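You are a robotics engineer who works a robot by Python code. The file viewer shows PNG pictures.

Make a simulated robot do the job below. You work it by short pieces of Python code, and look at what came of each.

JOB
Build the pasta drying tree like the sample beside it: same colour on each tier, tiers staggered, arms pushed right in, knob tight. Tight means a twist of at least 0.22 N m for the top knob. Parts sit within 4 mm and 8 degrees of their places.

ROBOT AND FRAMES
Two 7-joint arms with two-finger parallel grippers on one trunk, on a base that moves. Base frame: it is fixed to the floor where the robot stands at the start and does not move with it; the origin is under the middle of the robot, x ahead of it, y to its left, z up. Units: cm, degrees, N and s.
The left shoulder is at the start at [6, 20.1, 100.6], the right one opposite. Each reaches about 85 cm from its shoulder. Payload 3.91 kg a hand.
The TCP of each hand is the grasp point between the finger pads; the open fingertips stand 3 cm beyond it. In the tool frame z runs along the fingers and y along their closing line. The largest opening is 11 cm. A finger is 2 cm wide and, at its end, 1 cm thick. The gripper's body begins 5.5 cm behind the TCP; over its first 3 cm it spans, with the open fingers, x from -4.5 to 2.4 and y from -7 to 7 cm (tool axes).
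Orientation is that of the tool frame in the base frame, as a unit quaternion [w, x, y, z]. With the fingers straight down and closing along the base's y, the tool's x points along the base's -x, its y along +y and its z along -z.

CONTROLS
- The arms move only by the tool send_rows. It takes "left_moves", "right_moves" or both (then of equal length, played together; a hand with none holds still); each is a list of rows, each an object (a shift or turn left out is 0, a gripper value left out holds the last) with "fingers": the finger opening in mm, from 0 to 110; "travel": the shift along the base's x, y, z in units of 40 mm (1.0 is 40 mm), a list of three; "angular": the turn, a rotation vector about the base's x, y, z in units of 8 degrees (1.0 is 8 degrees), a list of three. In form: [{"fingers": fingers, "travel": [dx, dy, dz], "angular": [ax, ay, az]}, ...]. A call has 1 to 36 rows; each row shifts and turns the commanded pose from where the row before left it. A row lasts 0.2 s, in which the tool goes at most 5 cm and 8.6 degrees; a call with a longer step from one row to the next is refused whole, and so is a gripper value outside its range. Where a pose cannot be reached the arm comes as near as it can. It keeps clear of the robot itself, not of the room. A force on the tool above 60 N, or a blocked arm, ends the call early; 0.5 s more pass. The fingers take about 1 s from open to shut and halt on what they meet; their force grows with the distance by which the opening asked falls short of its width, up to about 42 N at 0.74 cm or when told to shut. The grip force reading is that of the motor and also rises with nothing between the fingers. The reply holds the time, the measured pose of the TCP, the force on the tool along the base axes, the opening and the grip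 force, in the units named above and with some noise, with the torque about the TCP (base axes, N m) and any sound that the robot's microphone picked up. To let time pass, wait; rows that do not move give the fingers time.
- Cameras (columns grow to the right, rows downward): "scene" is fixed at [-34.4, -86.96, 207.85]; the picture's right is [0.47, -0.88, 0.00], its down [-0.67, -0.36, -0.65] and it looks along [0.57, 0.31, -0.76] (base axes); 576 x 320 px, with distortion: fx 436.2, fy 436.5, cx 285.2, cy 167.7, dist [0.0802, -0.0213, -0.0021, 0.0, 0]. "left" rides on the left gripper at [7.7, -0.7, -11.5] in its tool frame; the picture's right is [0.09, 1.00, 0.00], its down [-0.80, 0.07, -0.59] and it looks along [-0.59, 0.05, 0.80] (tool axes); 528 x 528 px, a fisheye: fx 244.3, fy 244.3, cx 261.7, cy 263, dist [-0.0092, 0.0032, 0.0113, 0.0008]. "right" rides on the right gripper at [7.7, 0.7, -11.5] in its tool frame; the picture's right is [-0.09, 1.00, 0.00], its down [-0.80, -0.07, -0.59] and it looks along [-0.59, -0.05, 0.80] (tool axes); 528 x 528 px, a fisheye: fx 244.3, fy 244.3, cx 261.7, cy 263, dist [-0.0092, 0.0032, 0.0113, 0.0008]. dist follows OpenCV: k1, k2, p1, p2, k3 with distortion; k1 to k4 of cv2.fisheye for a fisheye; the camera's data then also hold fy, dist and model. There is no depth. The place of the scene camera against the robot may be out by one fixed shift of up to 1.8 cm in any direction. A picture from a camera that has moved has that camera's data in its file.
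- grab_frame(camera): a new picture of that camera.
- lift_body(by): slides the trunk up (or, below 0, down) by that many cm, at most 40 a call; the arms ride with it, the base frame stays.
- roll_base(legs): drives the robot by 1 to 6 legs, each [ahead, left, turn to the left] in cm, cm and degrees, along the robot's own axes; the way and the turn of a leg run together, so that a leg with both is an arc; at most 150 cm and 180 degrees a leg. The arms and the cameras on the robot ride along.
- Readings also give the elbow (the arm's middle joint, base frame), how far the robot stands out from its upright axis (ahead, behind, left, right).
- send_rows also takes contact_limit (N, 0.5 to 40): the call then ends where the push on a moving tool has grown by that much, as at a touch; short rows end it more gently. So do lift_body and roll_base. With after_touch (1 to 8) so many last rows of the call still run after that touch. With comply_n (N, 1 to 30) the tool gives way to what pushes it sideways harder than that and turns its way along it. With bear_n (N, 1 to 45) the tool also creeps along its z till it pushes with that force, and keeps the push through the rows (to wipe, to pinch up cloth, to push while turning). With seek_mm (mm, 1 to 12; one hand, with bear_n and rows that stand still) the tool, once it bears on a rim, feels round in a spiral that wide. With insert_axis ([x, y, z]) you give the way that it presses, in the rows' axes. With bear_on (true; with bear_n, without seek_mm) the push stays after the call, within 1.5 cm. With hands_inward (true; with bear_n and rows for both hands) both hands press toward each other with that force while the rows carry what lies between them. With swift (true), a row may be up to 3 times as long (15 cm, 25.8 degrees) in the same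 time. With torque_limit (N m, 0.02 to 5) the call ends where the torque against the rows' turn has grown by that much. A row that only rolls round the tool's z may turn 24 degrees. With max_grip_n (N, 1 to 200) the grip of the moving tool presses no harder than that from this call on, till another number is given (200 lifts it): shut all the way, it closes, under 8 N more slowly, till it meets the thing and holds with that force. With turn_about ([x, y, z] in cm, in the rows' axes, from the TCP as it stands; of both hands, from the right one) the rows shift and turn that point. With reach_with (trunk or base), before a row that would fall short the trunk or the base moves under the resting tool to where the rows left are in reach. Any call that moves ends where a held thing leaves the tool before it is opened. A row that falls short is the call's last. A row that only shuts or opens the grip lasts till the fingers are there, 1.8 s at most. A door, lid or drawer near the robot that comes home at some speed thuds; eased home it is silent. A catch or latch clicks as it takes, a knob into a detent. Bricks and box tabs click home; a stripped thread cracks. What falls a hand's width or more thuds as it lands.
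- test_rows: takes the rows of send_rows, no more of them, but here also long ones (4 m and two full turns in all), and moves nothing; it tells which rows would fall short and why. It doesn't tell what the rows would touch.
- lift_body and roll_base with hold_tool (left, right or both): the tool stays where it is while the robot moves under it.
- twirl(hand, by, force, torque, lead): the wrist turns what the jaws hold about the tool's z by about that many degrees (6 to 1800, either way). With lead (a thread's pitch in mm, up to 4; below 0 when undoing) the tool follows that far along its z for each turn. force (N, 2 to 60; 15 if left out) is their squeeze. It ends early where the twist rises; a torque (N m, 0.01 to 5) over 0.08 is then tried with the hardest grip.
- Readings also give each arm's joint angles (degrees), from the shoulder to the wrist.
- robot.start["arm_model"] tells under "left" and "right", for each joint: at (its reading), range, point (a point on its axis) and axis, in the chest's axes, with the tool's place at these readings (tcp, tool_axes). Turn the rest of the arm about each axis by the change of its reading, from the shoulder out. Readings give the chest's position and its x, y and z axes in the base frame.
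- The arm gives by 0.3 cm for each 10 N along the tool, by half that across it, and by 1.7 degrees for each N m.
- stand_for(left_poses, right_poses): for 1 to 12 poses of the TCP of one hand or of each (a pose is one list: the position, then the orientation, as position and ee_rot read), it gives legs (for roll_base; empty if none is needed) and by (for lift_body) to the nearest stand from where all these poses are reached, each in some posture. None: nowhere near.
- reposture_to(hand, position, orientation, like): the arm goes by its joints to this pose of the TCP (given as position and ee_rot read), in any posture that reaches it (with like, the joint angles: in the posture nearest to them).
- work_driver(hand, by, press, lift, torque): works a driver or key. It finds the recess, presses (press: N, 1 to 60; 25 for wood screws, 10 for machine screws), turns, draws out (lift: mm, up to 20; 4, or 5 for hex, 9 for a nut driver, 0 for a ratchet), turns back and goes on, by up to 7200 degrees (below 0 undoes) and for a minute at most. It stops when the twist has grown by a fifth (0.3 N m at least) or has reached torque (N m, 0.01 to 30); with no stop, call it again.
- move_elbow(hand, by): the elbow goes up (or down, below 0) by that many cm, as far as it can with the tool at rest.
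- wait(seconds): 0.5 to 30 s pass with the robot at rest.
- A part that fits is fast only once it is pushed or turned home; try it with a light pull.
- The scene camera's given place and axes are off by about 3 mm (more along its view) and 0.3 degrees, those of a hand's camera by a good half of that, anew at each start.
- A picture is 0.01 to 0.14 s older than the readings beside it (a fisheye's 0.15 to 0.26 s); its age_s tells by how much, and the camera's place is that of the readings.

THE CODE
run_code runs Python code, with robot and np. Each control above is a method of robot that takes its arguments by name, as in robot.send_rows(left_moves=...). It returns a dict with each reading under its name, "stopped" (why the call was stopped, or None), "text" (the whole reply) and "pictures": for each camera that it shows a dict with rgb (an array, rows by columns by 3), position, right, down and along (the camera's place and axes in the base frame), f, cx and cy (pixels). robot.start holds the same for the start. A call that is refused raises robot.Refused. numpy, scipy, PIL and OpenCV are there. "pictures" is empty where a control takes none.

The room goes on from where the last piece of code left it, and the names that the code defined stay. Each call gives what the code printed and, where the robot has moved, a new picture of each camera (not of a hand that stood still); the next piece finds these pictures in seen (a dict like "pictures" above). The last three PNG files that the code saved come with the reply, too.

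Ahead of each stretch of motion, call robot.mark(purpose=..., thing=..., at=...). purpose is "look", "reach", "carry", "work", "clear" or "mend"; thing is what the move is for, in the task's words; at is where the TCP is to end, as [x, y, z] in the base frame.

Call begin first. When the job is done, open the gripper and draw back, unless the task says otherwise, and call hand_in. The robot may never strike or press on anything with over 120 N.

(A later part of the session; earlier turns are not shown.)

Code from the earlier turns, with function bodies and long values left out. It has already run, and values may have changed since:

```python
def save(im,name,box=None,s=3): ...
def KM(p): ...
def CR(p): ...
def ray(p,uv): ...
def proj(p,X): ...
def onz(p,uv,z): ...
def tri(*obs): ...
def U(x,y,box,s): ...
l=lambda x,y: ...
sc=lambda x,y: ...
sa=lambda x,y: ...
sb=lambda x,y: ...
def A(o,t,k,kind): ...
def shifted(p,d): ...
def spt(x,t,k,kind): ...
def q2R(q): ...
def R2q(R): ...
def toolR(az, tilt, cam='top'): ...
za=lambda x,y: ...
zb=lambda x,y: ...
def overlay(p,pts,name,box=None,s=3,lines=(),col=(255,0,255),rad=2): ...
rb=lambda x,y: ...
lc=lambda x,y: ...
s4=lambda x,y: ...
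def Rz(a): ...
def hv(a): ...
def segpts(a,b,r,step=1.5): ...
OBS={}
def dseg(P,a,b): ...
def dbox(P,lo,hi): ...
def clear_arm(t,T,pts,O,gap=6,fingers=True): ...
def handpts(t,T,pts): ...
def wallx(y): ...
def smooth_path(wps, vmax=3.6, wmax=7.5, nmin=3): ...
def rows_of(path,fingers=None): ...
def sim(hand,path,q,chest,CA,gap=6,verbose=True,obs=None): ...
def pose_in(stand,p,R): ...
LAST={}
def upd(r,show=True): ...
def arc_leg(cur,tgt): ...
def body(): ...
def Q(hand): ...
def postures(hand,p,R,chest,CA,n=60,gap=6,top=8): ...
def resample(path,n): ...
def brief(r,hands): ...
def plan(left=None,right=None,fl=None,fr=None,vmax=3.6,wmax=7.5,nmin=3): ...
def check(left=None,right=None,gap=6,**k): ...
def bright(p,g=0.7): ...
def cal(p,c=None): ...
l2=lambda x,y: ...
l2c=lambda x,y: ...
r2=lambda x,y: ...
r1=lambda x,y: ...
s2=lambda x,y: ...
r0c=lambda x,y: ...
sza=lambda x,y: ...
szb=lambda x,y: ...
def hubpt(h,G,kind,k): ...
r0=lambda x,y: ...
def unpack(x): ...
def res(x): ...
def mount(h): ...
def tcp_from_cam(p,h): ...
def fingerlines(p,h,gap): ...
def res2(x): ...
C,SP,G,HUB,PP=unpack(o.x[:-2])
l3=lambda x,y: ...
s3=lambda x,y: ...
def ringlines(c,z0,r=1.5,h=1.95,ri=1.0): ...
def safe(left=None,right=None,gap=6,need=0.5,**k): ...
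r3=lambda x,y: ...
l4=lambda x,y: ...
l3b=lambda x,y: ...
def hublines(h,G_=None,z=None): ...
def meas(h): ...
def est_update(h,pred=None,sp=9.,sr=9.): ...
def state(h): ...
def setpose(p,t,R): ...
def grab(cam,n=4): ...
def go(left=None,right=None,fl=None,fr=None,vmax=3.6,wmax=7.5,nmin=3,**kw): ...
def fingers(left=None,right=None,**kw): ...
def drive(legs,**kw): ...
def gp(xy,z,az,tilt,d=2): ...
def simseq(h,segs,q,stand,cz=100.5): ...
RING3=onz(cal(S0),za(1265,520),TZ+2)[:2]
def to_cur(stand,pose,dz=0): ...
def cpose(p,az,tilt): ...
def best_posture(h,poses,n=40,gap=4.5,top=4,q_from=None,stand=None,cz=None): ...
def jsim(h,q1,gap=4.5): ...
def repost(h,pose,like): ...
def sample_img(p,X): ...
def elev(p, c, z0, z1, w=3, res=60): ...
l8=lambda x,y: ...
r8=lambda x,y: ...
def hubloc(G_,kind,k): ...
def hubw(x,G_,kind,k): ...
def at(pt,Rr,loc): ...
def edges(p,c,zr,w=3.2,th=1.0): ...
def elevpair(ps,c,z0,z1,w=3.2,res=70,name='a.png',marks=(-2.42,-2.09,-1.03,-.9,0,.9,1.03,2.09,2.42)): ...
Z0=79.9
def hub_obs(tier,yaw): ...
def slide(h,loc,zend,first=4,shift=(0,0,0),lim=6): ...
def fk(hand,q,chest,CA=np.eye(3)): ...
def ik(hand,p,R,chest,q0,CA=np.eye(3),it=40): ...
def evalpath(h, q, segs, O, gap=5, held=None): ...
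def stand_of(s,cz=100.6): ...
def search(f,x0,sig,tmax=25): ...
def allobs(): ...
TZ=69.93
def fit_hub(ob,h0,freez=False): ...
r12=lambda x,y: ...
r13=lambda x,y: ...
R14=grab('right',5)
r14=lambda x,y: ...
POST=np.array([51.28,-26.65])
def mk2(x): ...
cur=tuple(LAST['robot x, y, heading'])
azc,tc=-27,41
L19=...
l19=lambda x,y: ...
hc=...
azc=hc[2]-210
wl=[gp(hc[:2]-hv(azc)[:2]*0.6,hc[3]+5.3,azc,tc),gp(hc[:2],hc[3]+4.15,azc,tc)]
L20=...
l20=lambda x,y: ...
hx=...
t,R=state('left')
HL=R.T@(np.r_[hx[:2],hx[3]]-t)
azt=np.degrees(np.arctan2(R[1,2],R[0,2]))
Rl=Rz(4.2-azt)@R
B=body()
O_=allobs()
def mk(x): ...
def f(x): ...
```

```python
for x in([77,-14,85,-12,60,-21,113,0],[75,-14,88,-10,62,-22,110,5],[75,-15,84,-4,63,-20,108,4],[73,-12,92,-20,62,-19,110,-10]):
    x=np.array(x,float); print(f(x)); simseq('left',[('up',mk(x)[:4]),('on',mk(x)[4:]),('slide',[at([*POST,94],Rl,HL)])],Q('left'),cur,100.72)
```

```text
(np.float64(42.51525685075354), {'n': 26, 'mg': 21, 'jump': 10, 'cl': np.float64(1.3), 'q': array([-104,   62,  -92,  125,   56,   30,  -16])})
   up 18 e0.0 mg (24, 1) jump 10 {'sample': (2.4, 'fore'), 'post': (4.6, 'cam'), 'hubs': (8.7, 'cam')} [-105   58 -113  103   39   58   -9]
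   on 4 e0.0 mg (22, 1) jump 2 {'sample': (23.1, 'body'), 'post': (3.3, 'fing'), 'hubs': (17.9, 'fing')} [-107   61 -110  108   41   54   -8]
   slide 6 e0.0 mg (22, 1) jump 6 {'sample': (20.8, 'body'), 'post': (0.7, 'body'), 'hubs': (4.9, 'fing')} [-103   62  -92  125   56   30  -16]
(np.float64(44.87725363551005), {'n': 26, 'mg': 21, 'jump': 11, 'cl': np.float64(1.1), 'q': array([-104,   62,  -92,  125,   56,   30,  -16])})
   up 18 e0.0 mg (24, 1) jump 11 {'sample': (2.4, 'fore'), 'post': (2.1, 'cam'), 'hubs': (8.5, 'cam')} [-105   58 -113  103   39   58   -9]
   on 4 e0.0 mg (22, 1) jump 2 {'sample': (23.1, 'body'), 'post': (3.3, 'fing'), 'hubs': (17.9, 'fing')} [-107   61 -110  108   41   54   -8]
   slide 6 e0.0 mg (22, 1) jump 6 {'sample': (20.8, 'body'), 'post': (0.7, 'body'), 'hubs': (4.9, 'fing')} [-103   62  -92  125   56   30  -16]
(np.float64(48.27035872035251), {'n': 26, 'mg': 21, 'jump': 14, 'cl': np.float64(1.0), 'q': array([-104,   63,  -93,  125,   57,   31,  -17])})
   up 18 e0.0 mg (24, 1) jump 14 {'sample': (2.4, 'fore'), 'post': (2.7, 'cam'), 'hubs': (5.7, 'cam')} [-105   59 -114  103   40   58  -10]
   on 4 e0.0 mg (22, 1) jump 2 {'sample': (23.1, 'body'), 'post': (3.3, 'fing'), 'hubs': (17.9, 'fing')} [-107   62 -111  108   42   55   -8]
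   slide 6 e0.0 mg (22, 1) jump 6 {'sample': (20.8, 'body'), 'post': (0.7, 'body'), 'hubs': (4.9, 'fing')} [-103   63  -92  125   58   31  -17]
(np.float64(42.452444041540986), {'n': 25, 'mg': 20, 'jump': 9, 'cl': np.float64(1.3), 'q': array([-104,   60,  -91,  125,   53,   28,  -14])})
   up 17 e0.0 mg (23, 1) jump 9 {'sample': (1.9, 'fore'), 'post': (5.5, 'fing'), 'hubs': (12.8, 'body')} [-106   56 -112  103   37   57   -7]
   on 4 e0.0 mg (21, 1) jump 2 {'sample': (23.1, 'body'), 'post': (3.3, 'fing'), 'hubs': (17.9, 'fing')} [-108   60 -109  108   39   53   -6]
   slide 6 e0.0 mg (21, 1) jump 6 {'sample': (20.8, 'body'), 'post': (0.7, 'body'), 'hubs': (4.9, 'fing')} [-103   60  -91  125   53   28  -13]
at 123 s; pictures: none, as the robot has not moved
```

```python
def elbow_pen(h,q,B):
    e=B[1].T@(fk(h,q,*B)[2][3]-B[0]); y=e[1]*(1 if h=='left' else -1); return max(0,8-y)*0.7
res_=[]
for azp,x0 in((4.2,[76,-17,80,-2,60,-20,108,15]),(-115.8,[72,-15,92,-45,60,-22,112,-90])):
    Rl=Rz(azp-azt)@R
    def f(x):
        if x[2]<80: return 1e3,None
        c,i=evalpath('left',Q('left'),[(mk(x)[:4],B,True),(mk(x)[4:]+[at([*POST,94],Rl,HL)],B,False)],O_,4.2,held=(HL*0.6,4.5))
        return (c+elbow_pen('left',i['q'],B),i) if i else (c,i)
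    res_.append(search(f,x0,[3,3,4,14,3,3,4,14],22))
```

```text
1246 tries cost 30.5 [ 75.4 -18.7  80.5  -8.2  52.3 -21.9 123.2  11. ] {'n': 30, 'mg': 27, 'jump': 8, 'cl': np.float64(2.2), 'q': array([-40,  16,   3, 125, 107, -45, -84])}
1167 tries cost 41.5 [  72.6  -15.6   83.5  -48.3   52.8  -20.4  118.2 -108.1] {'n': 26, 'mg': 10, 'jump': 6, 'cl': np.float64(2.4), 'q': array([ -31,   33,  -35,   92,   35,   82, -126])}
at 123 s; pictures: none, as the robot has not moved
```

```python
Rl=Rz(4.2-azt)@R
def f(x):
    c,i=evalpath('left',Q('left'),[(mk(x)[:4],B,True),(mk(x)[4:]+[at([*POST,94],Rl,HL)],B,False)],O_,4.2,held=(HL*0.6,4.5))
    return (c+elbow_pen('left',i['q'],B),i) if i else (c,i)
for x in([75.4,-18.7,80.5,-8.2,56,-22,116,11],[75.4,-18,81,-8.2,58,-21.5,115,11],[76,-17,81,-8,60,-20,114,10]):
    x=np.array(x,float); print(f(x))
x=np.array([75.4,-18,81,-8.2,58,-21.5,115,11]); c,i=f(x)
if c<42 and safe(mk(x),gap=4.2,need=1.5):
    robot.mark(purpose='carry',thing='third hub',at=at([*POST,94],Rl,HL)[0].round(1).tolist())
    rr=go(mk(x))
    R21=grab('right',5); L21=grab('left',5); elevpair([L21,R21],POST,101,114,5.2,60)
    for p in(L21,R21): print(edges(p,POST,(102,104),th=2),edges(p,POST,(109.7,110.2),th=3),sep='\n')
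```

```text
(np.float64(38.00000783339714), {'n': 28, 'mg': 27, 'jump': 8, 'cl': 1.1, 'q': array([-43,  16,  -1, 125, 108, -44, -85])})
(np.float64(36.47761409160972), {'n': 27, 'mg': 27, 'jump': 10, 'cl': np.float64(1.3), 'q': array([-39,  16,   4, 125, 107, -45, -84])})
(np.float64(54.43611848875539), {'n': 27, 'mg': 21, 'jump': 15, 'cl': np.float64(1.3), 'q': array([-104,   63,  -93,  125,   58,   31,  -17])})
left 21 rows ikerr 0.0 margin 35 {'sample': (2.5, 'fore', 1), 'post': (1.5, 'cam', 13), 'hubs': (3.3, 'cam', 8), 'table': (6.1, '', 0)} q [ -40.    6.    8.  108.  127.  -62. -110.] el [ 18.  -3. 133.]
t127.7 l p[ 49.85 -26.83 112.87] F[-0.1  0.  -0.1] T[ 0.01  0.03 -0.02] gap 4.16 gf 22 q[ -37    6   12  108  127  -62 -110] el[ 18  -3 133] |  chest z 100.88
   > left joints allow a turn about the tool's z of: [60.0, -280.0]
   err left [ 0.22 -0.1   0.04] [ 0.15  0.08 -0.11]
left az 186.5 D 14.8
right az 256.8 D 25.9
[(-0.84, 4.6), (0.99, 5.2)]
[(-3.08, 8.3), (-3.03, 9.6), (-2.96, 7.7), (-2.9, 4.6), (-2.74, 3.0), (-2.2, 3.3), (2.3, 3.4), (2.35, 3.1), (2.46, 3.5)]
[(-2.96, 3.9), (-2.75, 4.0), (-2.32, 2.0), (-2.19, 2.5), (-1.78, 4.4), (-1.45, 2.6), (-0.99, 3.4), (-0.82, 12.9), (-0.66, 2.2), (-0.09, 8.7), (0.96, 5.6)]
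[(-3.05, 3.1), (-2.46, 3.6), (-2.28, 21.7), (-2.12, 4.7), (0.32, 4.1), (2.01, 6.3), (2.34, 10.6)]
at 128 s; pictures: scene, left, a.png
```

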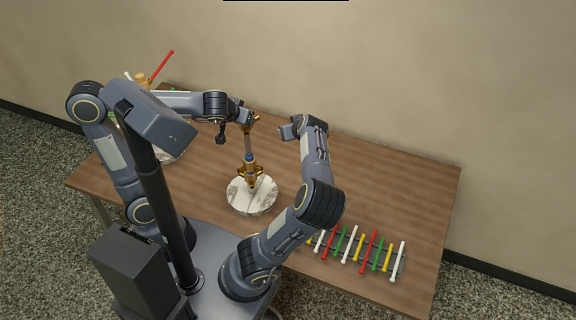

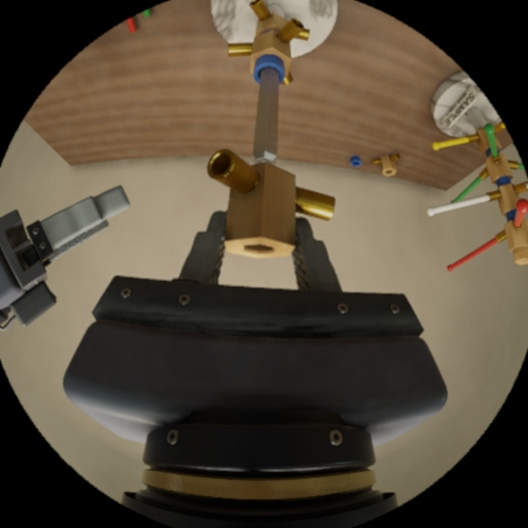

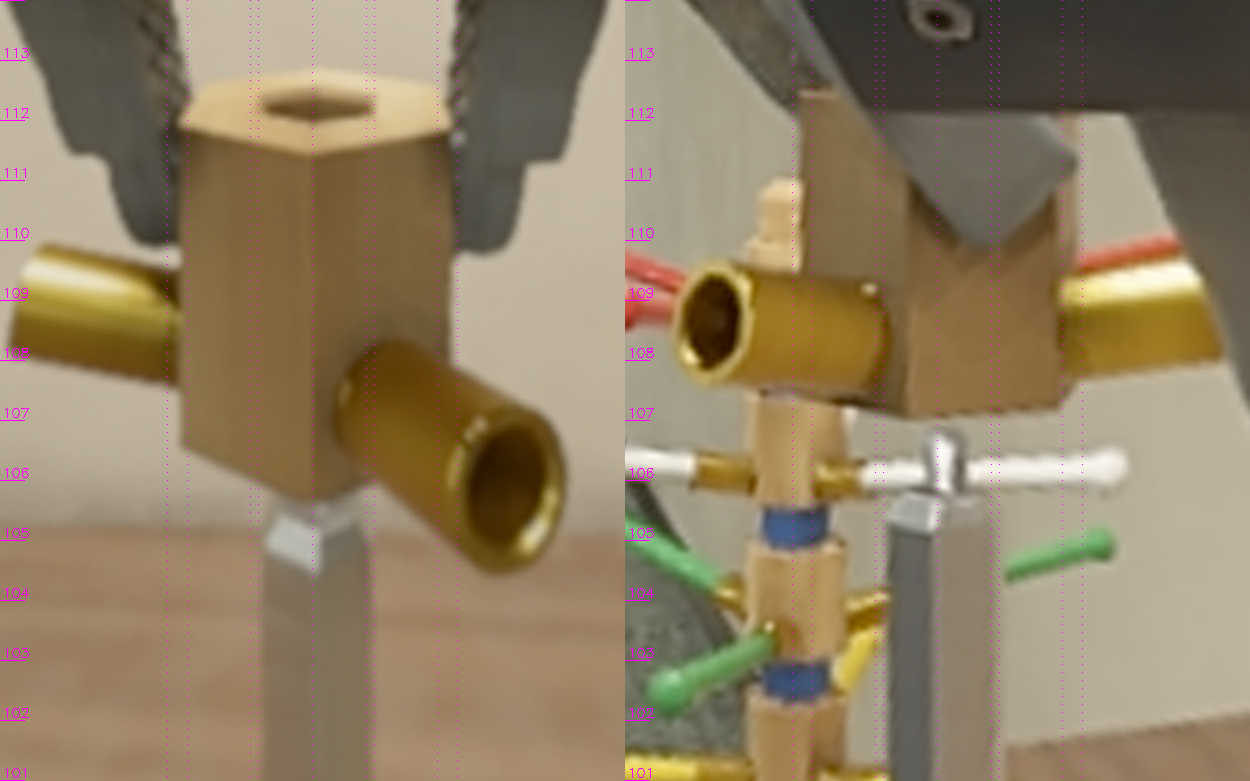

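```python
rr=slide('left',HL,Z0+14,first=5.5,lim=7)
```

```text
t131.1 l p[ 49.71 -26.77 107.76] F[ 4.4 -1.9 -2.8] T[-0.05 -0.07  0.  ] gap 4.16 gf 22 q[ -36    8   11  116  120  -54 -101] el[ 19  -4 133] |  chest z 100.78
   > left joints allow a turn about the tool's z of: [70.0, -270.0]
   > stopped in row 13 (left hand): the force on the tool changed by as much as was asked; the commanded pose now lies on the row's line, as far along as the tool got
   at left [ 49.83 -26.73 107.69] short [ 0.06 -0.12 -0.32]
at 131 s; pictures: scene, left
```

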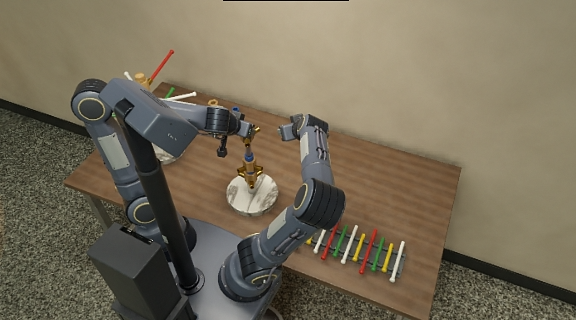

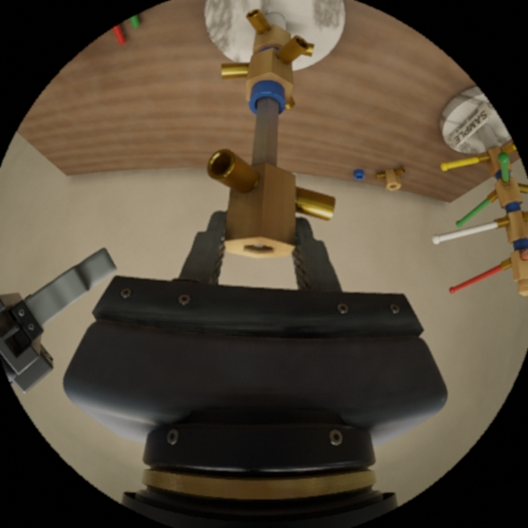

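```python
rr=slide('left',HL,Z0+14,first=2,shift=(0.12,-0.05,0),lim=8)
```

```text
t132.7 l p[ 49.89 -26.89 105.56] F[ 4.9 -0.7  2.2] T[ 0.02 -0.02 -0.01] gap 4.16 gf 23 q[-35  10  10 119 117 -52 -97] el[ 19  -4 133] |  chest z 100.78
   > left joints allow a turn about the tool's z of: [70.0, -270.0]
   err left [-0.07 -0.04 -0.12] [-0.04 -0.03 -0.07]
t135.8 l p[ 49.86 -26.76  99.46] F[-0.5 -3.1  4.7] T[-0.04  0.04 -0.03] gap 4.16 gf 23 q[-34  16   8 126 105 -45 -82] el[ 22  -7 133] |  chest z 100.75
   > left joints allow a turn about the tool's z of: [90.0, -260.0]
   err left [-0.07  0.04  0.24] [-0.04  0.06 -0.17]
bottom at [ 51.6  -26.68  93.72] expected 93.9
at 136 s; pictures: scene, left
```

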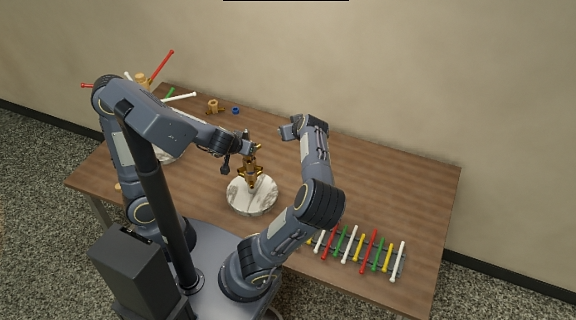

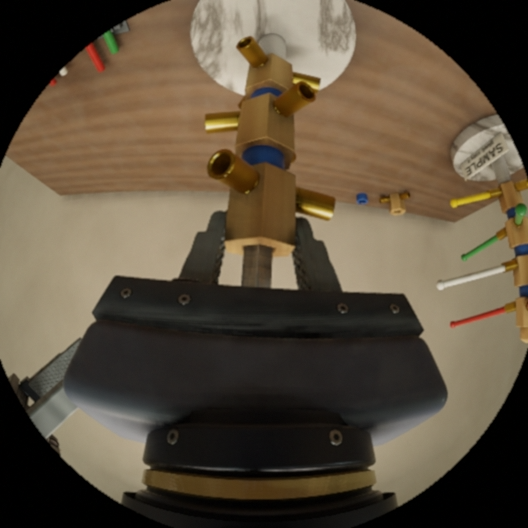

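```python
t,R=state('left'); robot.mark(purpose='clear',thing='third hub',at=(t-hv(4)*4).round(1).tolist())
rr=fingers(left=62)
OBS['hubs']=np.vstack([hub_obs(0,214.2),hub_obs(1,274.2),hub_obs(2,214.2)])
overlay(cal(bright(L19)),[],'a.png',(385,165,528,255),10,hublines(HUB['b'])+ringlines(RING3,TZ,1.55,2,1.1))
overlay(cal(bright(R14)),[],'b.png',(290,190,430,280),9,hublines(HUB['b'])+ringlines(RING3,TZ,1.55,2,1.1))
```

```text
t137.4 l p[ 49.84 -26.75  99.51] F[ 0.2 -0.6 -0.5] T[0.03 0.   0.01] gap 6.19 gf 0 q[-34  16   8 126 105 -46 -83] el[ 22  -6 133] |  chest z 100.73
   > left_mean force: [0.08, -0.5, -0.4]
   > right_mean force: [0.12, -0.13, 0.09]
   > left joints allow a turn about the tool's z of: [90.0, -260.0]
at 137 s; pictures: scene, left, a.png, b.png
```

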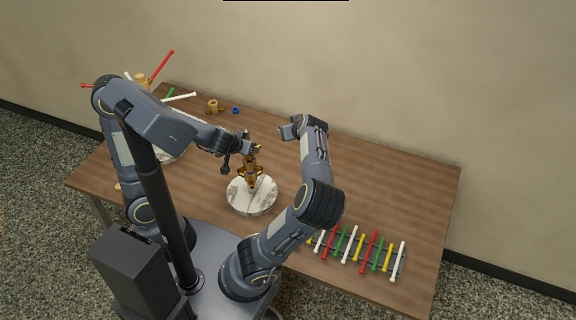

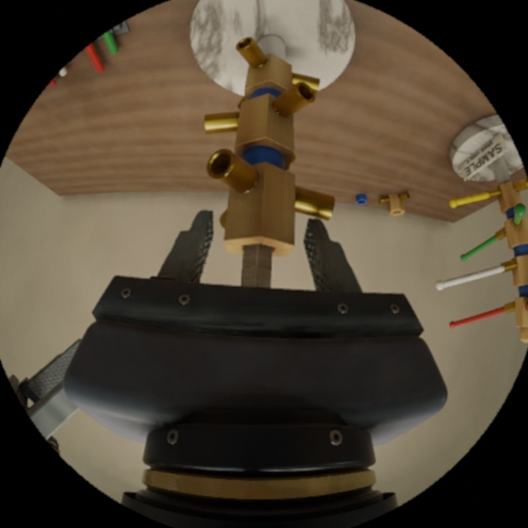

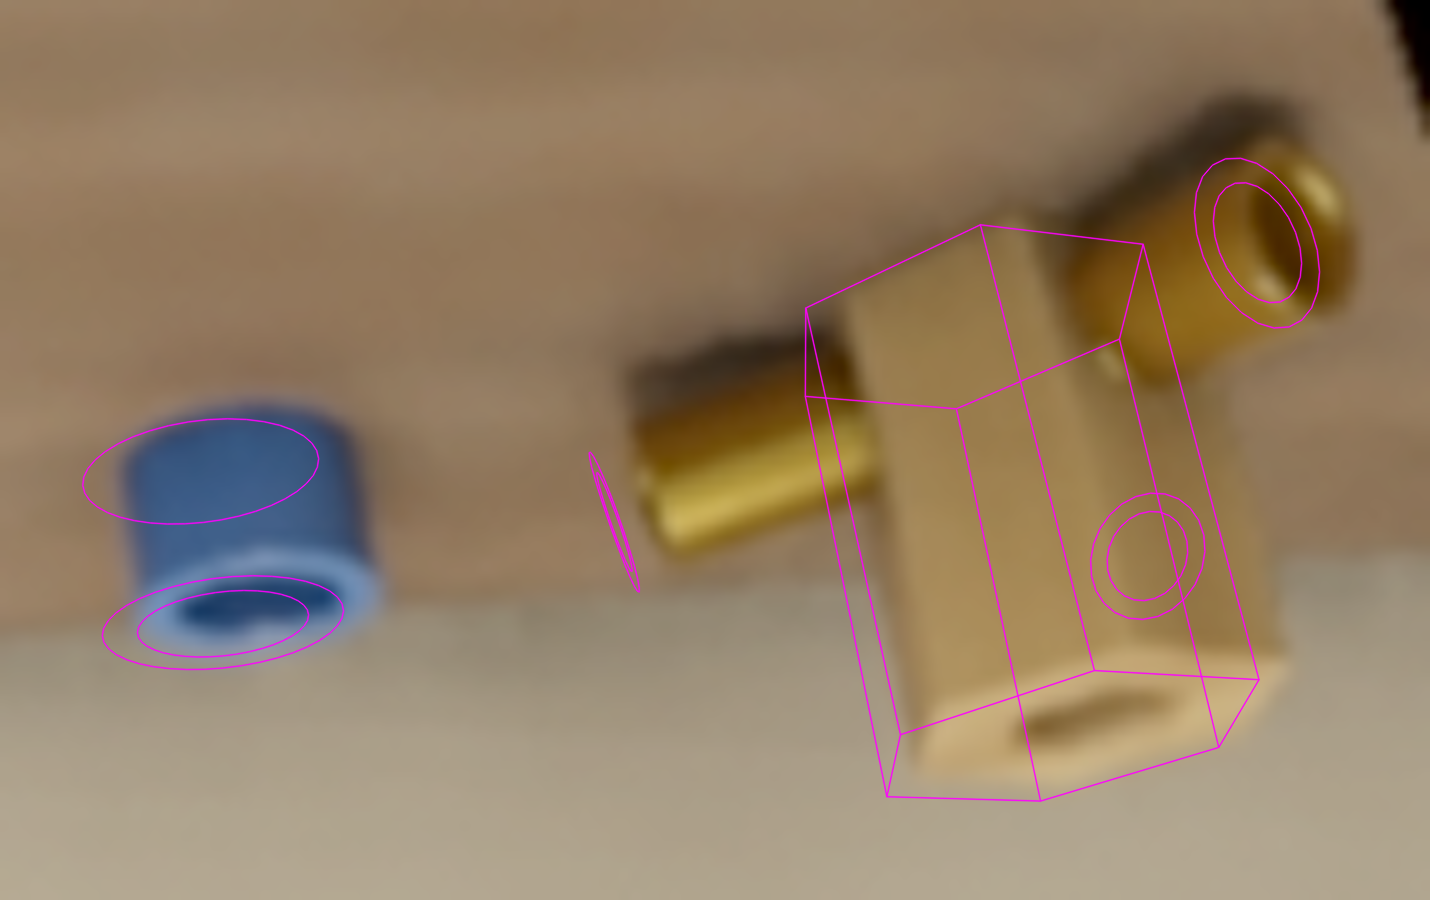

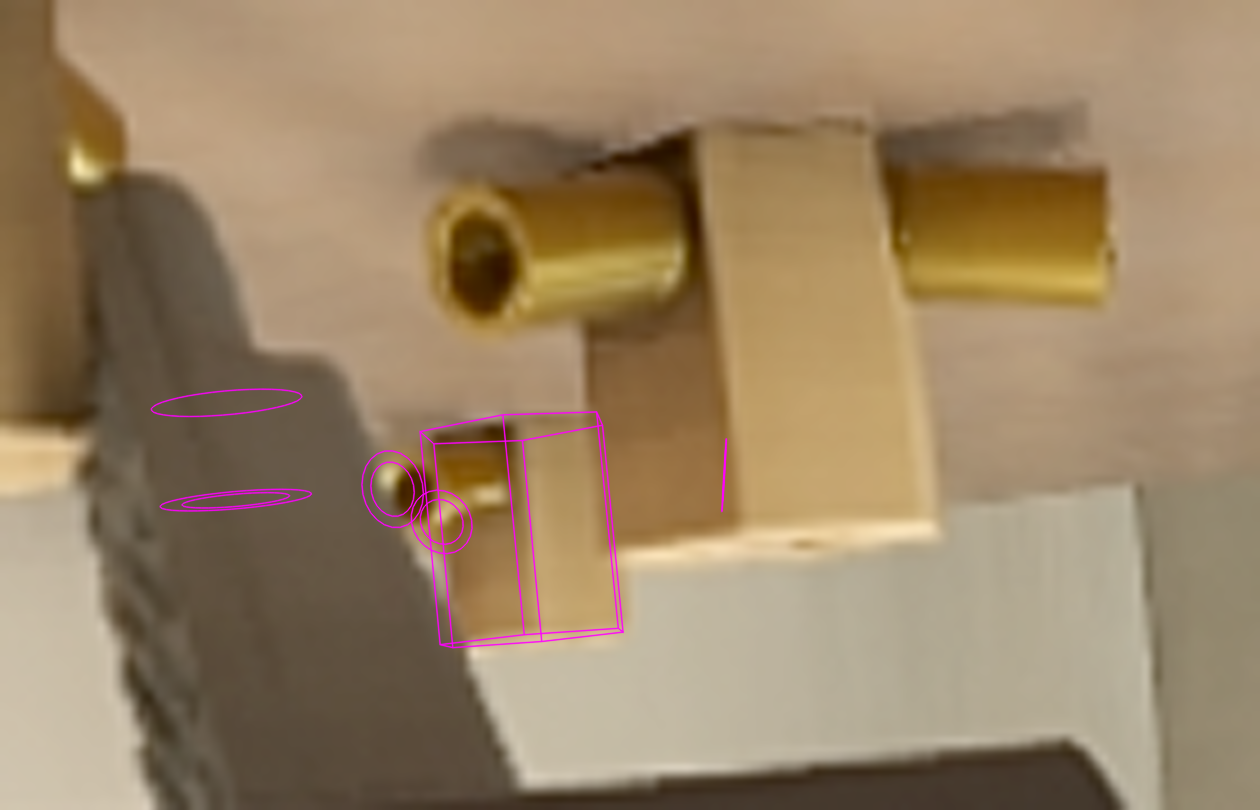

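```python
l19b=lambda x,y:(L19,U(x,y,(385,165),10))
hb_=fit_hub([('m',0,l19b(1294,228)),('m',1,l19b(655,495)),('vt',0,l19b(1128,648)),('vt',1,l19b(928,712)),('vt',-1,l19b(1290,660)),('vt',2,l19b(918,775)),('vb',0,l19b(1022,208)),('vb',1,l19b(845,292)),('top',0,l19b(1095,718))],HUB['b'],True)
HUB['b']=hb_[:3]; RING3=onz(cal(L19),l19b(259,604)[1],hb_[3]+2)[:2]; print(RING3)
t,R=state('left'); B=body(); cur=tuple(LAST['robot x, y, heading']); O_=allobs()
wall=np.vstack([segpts([wallx(y)+2,y,72],[wallx(y)+2,y,100],2,4) for y in range(-8,28,4)]); O2=np.vstack([O_,wall])
def mkA(x):
    stand=tuple(x[:3]); azr,tr,azq=x[3:6]
    s1=[(t-hv(4)*3.5+[0,0,3],R),(x[6:9],toolR(x[9],36,'under'))]
    s2=[gp(RING3-hv(azr)[:2]*2,TZ+7,azr,tr),gp(RING3,TZ+1.7,azr,tr)]
    s3=[gp(RING3-hv(azr)[:2]*1,TZ+6,azr,tr),(x[10:13],toolR(x[13],tr,'under')),gp(POST,111.5,azq,tr)]
    s4=[gp(POST,100.6,azq,tr)]
    return stand,s1,s2,s3,s4
def fA(x):
    stand,s1,s2,s3,s4=mkA(x)
    if not(15<x[4]<40) or x[0]>21 or abs(x[2])>20: return 1e3,None
    BF=stand_of(stand,100.7)
    c,i=evalpath('left',Q('left'),[(s1[:1],B,False),(s1[1:],B,True),(s2,BF,True),(s3,BF,True),(s4,BF,False)],O2,5)
    return (c+elbow_pen('left',i['q'],BF),i) if i else (c,i)
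xA=search(fA,[19,-37,-8,25,28,-30,56,-12,114,10,68,-18,108,0],[1.5,2,4,12,4,15,4,4,3,14,4,4,4,15],50)
```

```text
fit [ 86.4   15.05 169.47  69.6 ] res [ 0.05  0.04 -0.39  0.53  0.39 -0.11  1.03 -0.2  -0.17 -0.14 -0.02 -0.13 -0.54  0.22 -0.31 -0.12  0.14  0.08]
[89.96  5.58]
1390 tries cost 52.6 [ 20.3 -30.8  -0.1  60.9  33.9  16.6  48.  -14.4 102.2  31.5  54.9 -24.7 115.7  13. ] {'n': 51, 'mg': 25, 'jump': 9, 'cl': 1.4, 'q': array([-44,  11,  20, 125, 129, -68, -74])}
at 137 s; pictures: none, as the robot has not moved
```

```python
OBS['wall']=wall
stand,s1,s2,s3,s4=mkA(xA)
q=simseq('left',[('s1',s1)],Q('left'),cur,100.7); q=simseq('left',[('s2',s2),('s3',s3),('s4',s4)],q,stand,100.7)
del OBS['wall']
def mkB(x,xA,azp):
    stand,s1,s2,s3,s4=mkA(xA); azb=HUB['b'][2]-90; tb=x[0]; p4,R4_=s4[0]
    s5=[(p4+[0,0,9]-hv(xA[5])*1.5,R4_),(x[1:4],toolR(x[4],tb,'under')),gp(HUB['b'][:2]-hv(azb)[:2]*3,TZ+8.5,azb,tb),gp(HUB['b'],TZ+4.15,azb,tb)]
    s6=[gp(HUB['b'][:2]-hv(azb)[:2]*2,TZ+9,azb,tb),(x[5:8],toolR(x[8],tb,'under')),gp(POST,114.5,azp,tb)]
    return s5,s6,[gp(POST,105,azp,tb)]
def fB(x):
    s5,s6,s7=mkB(x,xA,azp); BF=stand_of(stand,100.7)
    if not(10<x[0]<50): return 1e3,None
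    c,i=evalpath('left',q,[(s5[:1],BF,False),(s5[1:],BF,True),(s6,BF,True),(s7,BF,False)],O2,5.5)
    return (c+elbow_pen('left',i['q'],BF),i) if i else (c,i)
azp=64.2; xB1=search(fB,[34,72,-12,105,60,70,-16,108,64],[4,4,4,4,12,4,4,4,12],20)
azp=-55.8; xB2=search(fB,[34,72,-12,105,60,70,-16,108,10],[4,4,4,4,12,4,4,4,18],20)
```

```text
s1 7 e0.0 mg (26, 4) jump 4 {'sample': (10.0, 'body'), 'post': (0.3, 'fing'), 'hubs': (-0.2, 'fing'), 'wall': (46.3, 'fing')} [-29   5   3 124 120 -59 -86]
   s2 15 e0.0 mg (28, 4) jump 9 {'sample': (1.5, 'up'), 'post': (2.7, 'cam'), 'hubs': (5.0, 'cam'), 'wall': (1.4, 'body')} [  6  74  -7  51 120 -46 -88]
   s3 21 e0.0 mg (28, 5) jump 9 {'sample': (1.5, 'up'), 'post': (1.1, 'cam'), 'hubs': (7.1, 'cam'), 'wall': (1.4, 'body')} [-45   5  22 109 136 -84 -90]
   s4 5 e0.0 mg (27, 4) jump 5 {'sample': (15.1, 'up'), 'post': (1.0, 'fing'), 'hubs': (0.9, 'fing'), 'wall': (48.4, 'fing')} [-44  11  20 125 129 -68 -74]
544 tries cost 67.1 [ 33.   74.9  -2.5 105.4   3.6  67.6  -9.  102.   67.8] {'n': 56, 'mg': 11, 'jump': 10, 'cl': 2.1, 'q': array([-80,  26, -27, 103, 151, -88, -56])}
484 tries cost 69.9 [ 40.6  69.3 -15.8 109.3  -8.4  70.8 -15.   94.9 -41.8] {'n': 61, 'mg': 22, 'jump': 12, 'cl': 1.4, 'q': array([-50, -14, -14, 130,  -7,  37, -20])}
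at 137 s; pictures: none, as the robot has not moved
```

```python
def fA(x):
    stand,s1,s2,s3,s4=mkA(x)
    if not(12<x[4]<40) or x[0]>21.5 or abs(x[2])>20: return 1e3,None
    BF=stand_of(stand,100.7)
    c,i=evalpath('left',Q('left'),[(s1[:1],B,False),(s1[1:],B,True),(s2,BF,True),(s3,BF,True),(s4,BF,False)],O2,5)
    return (c+elbow_pen('left',i['q'],BF)+4*max(0,3-i['cl']),i) if i else (c,i)
xA=search(fA,[20.3,-34,0,42,28,17,50,-15,104,25,60,-22,114,15],[1,1.5,3,8,3,8,3,3,3,8,3,3,3,8],35)
stand,s1,s2,s3,s4=mkA(xA); OBS['wall']=wall
q=simseq('left',[('s1',s1)],Q('left'),cur,100.7); q=simseq('left',[('s2',s2),('s3',s3),('s4',s4)],q,stand,100.7); del OBS['wall']
def mkB(x,xA,azp,rel=120):
    stand,s1,s2,s3,s4=mkA(xA); azb=HUB['b'][2]-rel; tb=x[0]; p4,R4_=s4[0]
    s5=[(p4+[0,0,9]-hv(xA[5])*1.5,R4_),(x[1:4],toolR(x[4],tb,'under')),gp(HUB['b'][:2]-hv(azb)[:2]*3,TZ+8.5,azb,tb),gp(HUB['b'],TZ+4.15,azb,tb)]
    s6=[gp(HUB['b'][:2]-hv(azb)[:2]*2,TZ+9,azb,tb),(x[5:8],toolR(x[8],tb,'under')),gp(POST,114.5,azp,tb)]
    return s5,s6,[gp(POST,105,azp,tb)]
azp=34.2; xB1=search(fB,[28,72,-12,105,35,72,-12,106,40],[4,4,4,4,12,4,4,4,12],25)
```

```text
1139 tries cost 54.8 [ 20.  -30.8  -4.9  50.3  34.7  24.9  40.8 -18.4 108.8  28.1  66.4 -21.4 109.3  42.5] {'n': 54, 'mg': 25, 'jump': 8, 'cl': 1.9, 'q': array([-48,  12,  14, 125, 131, -73, -65])}
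   s1 7 e0.0 mg (26, 4) jump 7 {'sample': (15.8, 'fing'), 'post': (0.8, 'body'), 'hubs': (-0.2, 'fing'), 'wall': (47.9, 'fing')} [-38  -5  12 122 131 -76 -89]
   s2 18 e0.0 mg (28, 4) jump 8 {'sample': (1.8, 'up'), 'post': (1.8, 'cam'), 'hubs': (4.5, 'cam'), 'wall': (1.9, 'body')} [ 10  67 -10  63 115 -34 -89]
   s3 21 e0.0 mg (25, 6) jump 6 {'sample': (1.8, 'up'), 'post': (3.3, 'fing'), 'hubs': (9.1, 'cam'), 'wall': (1.9, 'body')} [-50   6  16 109 136 -90 -80]
   s4 5 e0.0 mg (25, 6) jump 5 {'sample': (14.4, 'up'), 'post': (1.0, 'fing'), 'hubs': (0.9, 'fing'), 'wall': (48.5, 'fing')} [-48  12  14 125 131 -73 -65]
648 tries cost 55.6 [ 43.6  81.2   2.5 106.6  15.8  75.4  -6.7 103.2  53.4] {'n': 56, 'mg': 22, 'jump': 10, 'cl': 2.1, 'q': array([-102,   19,  -42,  118,  138,  -77,  -68])}
at 137 s; pictures: none, as the robot has not moved
```

```python
OBS['wall']=wall
for xA in([20.5,-34,-5,42,30,22,46,-18,108,20,66,-20,110,35],[21,-34,-4,35,26,15,46,-17,108,15,66,-20,110,25]):
    xA=np.array(xA,float); stand,s1,s2,s3,s4=mkA(xA); print(stand)
    s2=[gp([72,-11],100,xA[3],xA[4])]+s2
    q=simseq('left',[('s1',s1)],Q('left'),cur,100.7); q=simseq('left',[('s2',s2),('s3',s3),('s4',s4)],q,stand,100.7)
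    for azp,rel,x in((34.2,120,[32,72,-11,105,35,72,-13,106,45]),(34.2,120,[24,72,-11,105,35,72,-13,106,45])):
        s5,s6,s7=mkB(np.array(x,float),xA,azp,rel); simseq('left',[(' s5',s5),(' s6',s6),(' s7',s7)],q,stand,100.7)
del OBS['wall']
```

```text
(np.float64(20.5), np.float64(-34.0), np.float64(-5.0))
   s1 7 e0.0 mg (26, 4) jump 6 {'sample': (14.5, 'fing'), 'post': (0.5, 'fing'), 'hubs': (-0.2, 'fing'), 'wall': (47.9, 'fing')} [ -33   -2    8  120  128  -65 -101]
   s2 18 e0.0 mg (32, 4) jump 6 {'sample': (2.8, 'up'), 'post': (0.9, 'cam'), 'hubs': (8.6, 'cam'), 'wall': (2.2, 'body')} [  16   64   -9   62  127  -29 -112]
   s3 21 e0.0 mg (24, 5) jump 6 {'sample': (2.8, 'up'), 'post': (3.4, 'fing'), 'hubs': (10.6, 'cam'), 'wall': (2.2, 'body')} [-45  -2  15 111 140 -87 -90]
   s4 5 e0.0 mg (24, 4) jump 6 {'sample': (15.7, 'up'), 'post': (1.0, 'fing'), 'hubs': (1.0, 'fing'), 'wall': (48.6, 'fing')} [-43   4  14 128 135 -70 -77]
    s5 25 e0.0 mg (24, 4) jump 6 {'sample': (-0.6, 'fore'), 'post': (1.0, 'fing'), 'hubs': (1.0, 'fing'), 'wall': (4.5, 'body')} [  21   58  -14   65  132  -26 -115]
    s6 22 e0.0 mg (17, 6) jump 5 {'sample': (-0.6, 'fore'), 'post': (5.5, 'cam'), 'hubs': (11.4, 'sh'), 'wall': (4.5, 'body')} [-53   3   9 104 139 -98 -80]
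    s7 5 e0.0 mg (17, 6) jump 5 {'sample': (15.8, 'up'), 'post': (1.0, 'fing'), 'hubs': (4.8, 'fing'), 'wall': (48.1, 'fing')} [-52   5   8 119 137 -83 -70]
    s5 25 e0.0 mg (15, 5) jump 6 {'sample': (-0.2, 'fore'), 'post': (1.0, 'fing'), 'hubs': (1.0, 'fing'), 'wall': (3.6, 'body')} [  24   60  -11   57  149  -36 -134]
    s6 22 e0.0 mg (15, 5) jump 6 {'sample': (-0.2, 'fore'), 'post': (5.6, 'fing'), 'hubs': (11.4, 'sh'), 'wall': (3.6, 'body')} [-52   2   6 101 145 -97 -85]
    s7 5 e0.0 mg (18, 6) jump 6 {'sample': (15.8, 'up'), 'post': (1.0, 'fing'), 'hubs': (4.9, 'fing'), 'wall': (48.1, 'fing')} [-50   4   4 117 144 -81 -77]
(np.float64(21.0), np.float64(-34.0), np.float64(-4.0))
   s1 7 e0.0 mg (26, 4) jump 6 {'sample': (13.6, 'fing'), 'post': (0.7, 'fing'), 'hubs': (-0.2, 'fing'), 'wall': (47.9, 'fing')} [ -31   -5    7  121  129  -61 -109]
   s2 18 e0.0 mg (27, 5) jump 6 {'sample': (1.8, 'up'), 'post': (1.9, 'cam'), 'hubs': (9.4, 'cam'), 'wall': (2.3, 'body')} [  18   63   -6   61  137  -30 -131]
   s3 21 e0.0 mg (19, 5) jump 6 {'sample': (1.8, 'up'), 'post': (3.3, 'fing'), 'hubs': (10.8, 'fing'), 'wall': (2.3, 'body')} [ -42   -3   16  111  145  -84 -100]
   s4 5 e0.0 mg (19, 5) jump 6 {'sample': (15.6, 'up'), 'post': (1.0, 'fing'), 'hubs': (1.0, 'fing'), 'wall': (48.4, 'fing')} [-40   1  14 128 139 -66 -89]
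    s5 24 e0.0 mg (20, 5) jump 6 {'sample': (-0.6, 'fore'), 'post': (1.0, 'fing'), 'hubs': (1.0, 'fing'), 'wall': (4.5, 'body')} [  20   58  -13   65  130  -26 -114]
    s6 22 e0.0 mg (17, 6) jump 5 {'sample': (-0.6, 'fore'), 'post': (5.5, 'cam'), 'hubs': (11.2, 'sh'), 'wall': (4.5, 'body')} [-53   3  11 104 139 -98 -80]
    s7 5 e0.0 mg (17, 6) jump 5 {'sample': (15.6, 'up'), 'post': (1.0, 'fing'), 'hubs': (4.8, 'fing'), 'wall': (48.1, 'fing')} [-51   6   9 119 138 -83 -69]
    s5 24 e0.0 mg (16, 5) jump 6 {'sample': (-0.1, 'fore'), 'post': (1.0, 'fing'), 'hubs': (1.0, 'fing'), 'wall': (3.6, 'body')} [  23   60  -11   57  148  -35 -133]
    s6 22 e0.0 mg (16, 5) jump 6 {'sample': (-0.1, 'fore'), 'post': (5.6, 'fing'), 'hubs': (11.2, 'sh'), 'wall': (3.6, 'body')} [-51   2   7 101 146 -97 -84]
    s7 5 e0.0 mg (18, 5) jump 6 {'sample': (15.6, 'up'), 'post': (1.0, 'fing'), 'hubs': (4.9, 'fing'), 'wall': (48.1, 'fing')} [-50   4   6 117 144 -81 -77]
at 137 s; pictures: none, as the robot has not moved
```

```python
xA=np.array([20.5,-34,-5,42,30,22,47,-14.5,110,18,66,-20,110,35]); stand,s1,s2,s3,s4=mkA(xA)
s1[0]=(t-hv(4)*3+[0,0,6],R)
q=simseq('left',[('s1',s1)],Q('left'),cur,100.7); pre=[gp([73,-10],100,38,30),s2[0]]; simseq('left',[('s2',pre)],q,stand,100.7)
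if safe(s1,gap=6.2,need=0.4):
    robot.mark(purpose='reach',thing='third spacer ring',at=s2[1][0].round(1).tolist())
    rr=go(s1,vmax=3)
    rr=drive([arc_leg(LAST['robot x, y, heading'],stand)])
    if safe(pre,gap=6.2,need=1.5):
        rr=go(pre,fl=56)
        L22=grab('left',4); overlay(cal(bright(L22)),[],'a.png',(210,130,320,230),9,ringlines(RING3,TZ,1.55,2.0,1.1))
```

```text
s1 8 e0.0 mg (26, 4) jump 6 {'sample': (11.4, 'fing'), 'post': (0.1, 'fing'), 'hubs': (-0.2, 'fing')} [ -29   -6    5  118  130  -63 -113]
   s2 16 e0.0 mg (34, 5) jump 6 {'sample': (4.5, 'up'), 'post': (3.3, 'cam'), 'hubs': (10.2, 'cam')} [  12   56  -11   70  129  -31 -113]
left 8 rows ikerr 0.0 margin 27 {'sample': (10.6, 'fing', 8), 'post': (0.1, 'fing', 4), 'hubs': (0.2, 'fing', 0)} q [ -29.   -7.    5.  118.  131.  -63. -113.] el [ 11.   1. 132.]
at 137 s; pictures: scene
```

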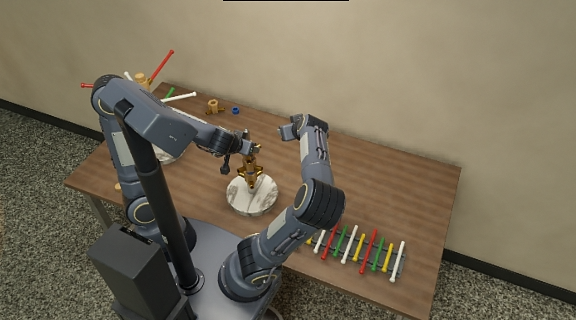

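```python
s1[0]=(t-hv(4)*5+[0,0,7.5],R)
if safe(s1,gap=6.2,need=0.15):
    robot.mark(purpose='reach',thing='third spacer ring',at=s2[1][0].round(1).tolist())
    rr=go(s1,vmax=3)
    rr=drive([arc_leg(LAST['robot x, y, heading'],stand)])
    if safe(pre,gap=6.2,need=1.5):
        rr=go(pre,fl=56)
        L22=grab('left',4); overlay(cal(bright(L22)),[],'a.png',(210,130,320,230),9,ringlines(RING3,TZ,1.55,2.0,1.1))
```

```text
left 9 rows ikerr 0.0 margin 27 {'sample': (10.6, 'fing', 9), 'post': (0.5, 'body', 0), 'hubs': (0.2, 'fing', 0)} q [ -29.   -7.    4.  118.  130.  -63. -113.] el [ 11.   1. 132.]
t139.8 l p[ 47.16 -14.52 109.82] F[0.5 0.5 0.3] T[ 0.    0.02 -0.01] gap 6.19 gf 0 q[ -29   -6    5  118  131  -63 -113] el[ 11   1 132] |  chest z 100.64
   > left joints allow a turn about the tool's z of: [60.0, -280.0]
   err left [ 0.16  0.06 -0.19] [-0.02  0.33  0.22]
t141.3 l p[ 60.61 -19.36 109.86] F[-0.6  0.5 -0.4] T[-0.01  0.02 -0.01] gap 6.19 gf 0 q[ -29   -6    5  118  131  -63 -113] el[ 26  -1 132] | r p[ 66.17 -47.45 110.19] F[ 0.  -0.4  0. ] T[0.   0.01 0.04] gap 6.20 gf 0 q[ 47   8  66 109   2  33 -38] el[ 27 -69 131] |  chest z 100.93
[20.92, -34.3, -4.9]
left 16 rows ikerr 0.0 margin 34 {'sample': (4.9, 'up', 16), 'post': (3.4, 'cam', 3), 'hubs': (10.3, 'cam', 4), 'table': (12.1, '', 16), 'wall': (3.7, '', 16)} q [  12.   55.  -11.   71.  128.  -30. -112.] el [ 57.  -5. 117.]
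t145.1 l p[87.75  3.65 78.45] F[-0.3  0.2  0.2] T[ 0.02  0.03 -0.03] gap 5.58 gf 0 q[  13   55  -10   71  126  -30 -111] el[ 57  -5 117] |  chest z 100.72
   > left joints allow a turn about the tool's z of: [70.0, -300.0]
   err left [ 0.07  0.09 -0.2 ] [ 0.21  0.05 -0.03]
at 145 s; pictures: scene, right, left, a.png
```

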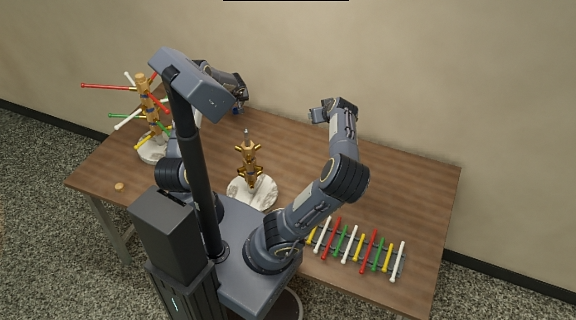

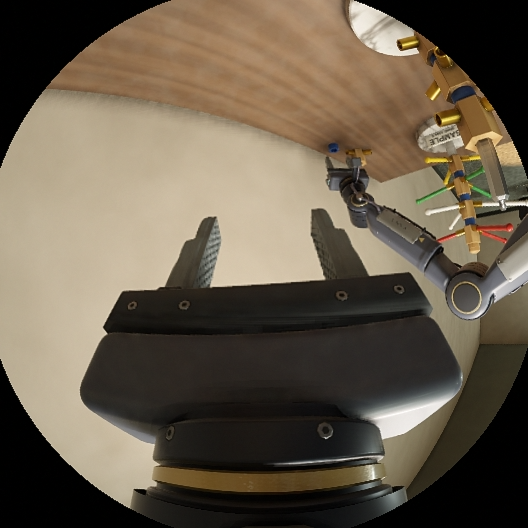

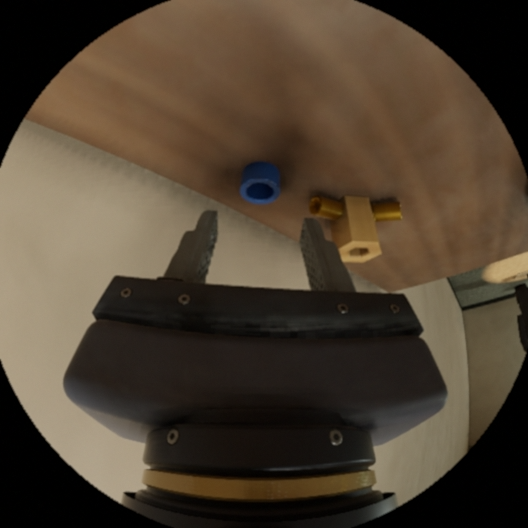

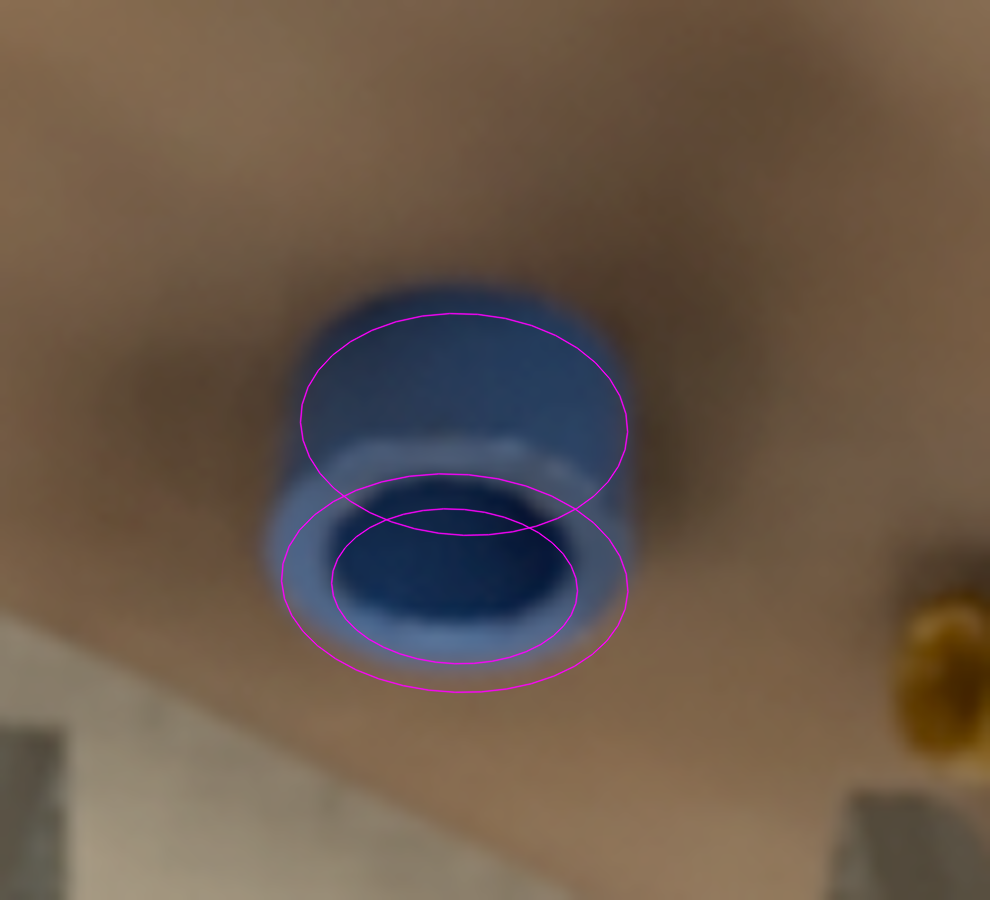

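```python
c=onz(cal(L22),U(452,553,(210,130),9),69.85+2); print(c,[onz(cal(L22),u,TZ) for u in((30,123),(200,204),(385,291))],wallx(5))
X,e=tri((cal(L22),U(452,553,(210,130),9)),(cal(L19),l19b(259,604)[1])); print(X,e)
RING3=c[:2]
OBS['hubb']=np.vstack([segpts([*HUB['b'][:2],71],[*HUB['b'][:2],73],2.4)]+[segpts([*HUB['b'][:2],70.6],np.r_[HUB['b'][:2],71.4]+hv(HUB['b'][2]+120*k)*4.4,.9) for k in range(3)])
wl=[gp(RING3-hv(42)[:2]*0.3,73.2,42,30),gp(RING3,69.85+1.7,42,30)]
if safe(wl,gap=4.6,need=0.2):
    rr=go(wl,fl=46,vmax=1.8); rr=fingers(left=0,max_grip_n=25)
    L23=grab('left',4); overlay(cal(bright(L23)),[],'a.png',(210,170,320,270),9,ringlines(RING3,69.85,1.58,2.0,1.1))
```

```text
[89.69  5.27 71.85] [array([ 97.55, -14.49,  69.93]), array([97.14,  4.15, 69.93]), array([92.03, 46.31, 69.93])] 96.6175
[89.95  5.55 71.58] [0.04, 0.04]
left 4 rows ikerr 0.0 margin 38 {'sample': (3.3, 'up', 4), 'post': (11.3, 'up', 3), 'hubs': (10.9, 'sh', 0), 'hubb': (0.8, 'fing', 4), 'table': (6.8, '', 4), 'wall': (2.4, '', 4)} q [  15.   63.  -10.   65.  126.  -28. -111.] el [ 59.  -4. 112.]
t146.9 l p[88.95  4.53 73.33] F[0.4 0.2 1. ] T[0.   0.02 0.02] gap 4.58 gf 0 q[  16   63  -10   64  127  -28 -112] el[ 58  -4 112] |  chest z 100.77
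   > left joints allow a turn about the tool's z of: [70.0, -300.0]
   err left [ 0.01 -0.09  0.04] [-0.33  0.05 -0.06]
t148.1 l p[88.87  4.63 73.34] F[ 0.1 -1.2  1.1] T[0.02 0.02 0.  ] gap 3.04 gf 24 q[  15   63  -10   65  127  -27 -111] el[ 59  -4 112] |  chest z 100.77
   > left_mean force: [0.32, -0.1, 0.23]
   > right_mean force: [0.09, 0.12, -0.01]
   > left joints allow a turn about the tool's z of: [70.0, -300.0]
at 148 s; pictures: scene, left, a.png
```

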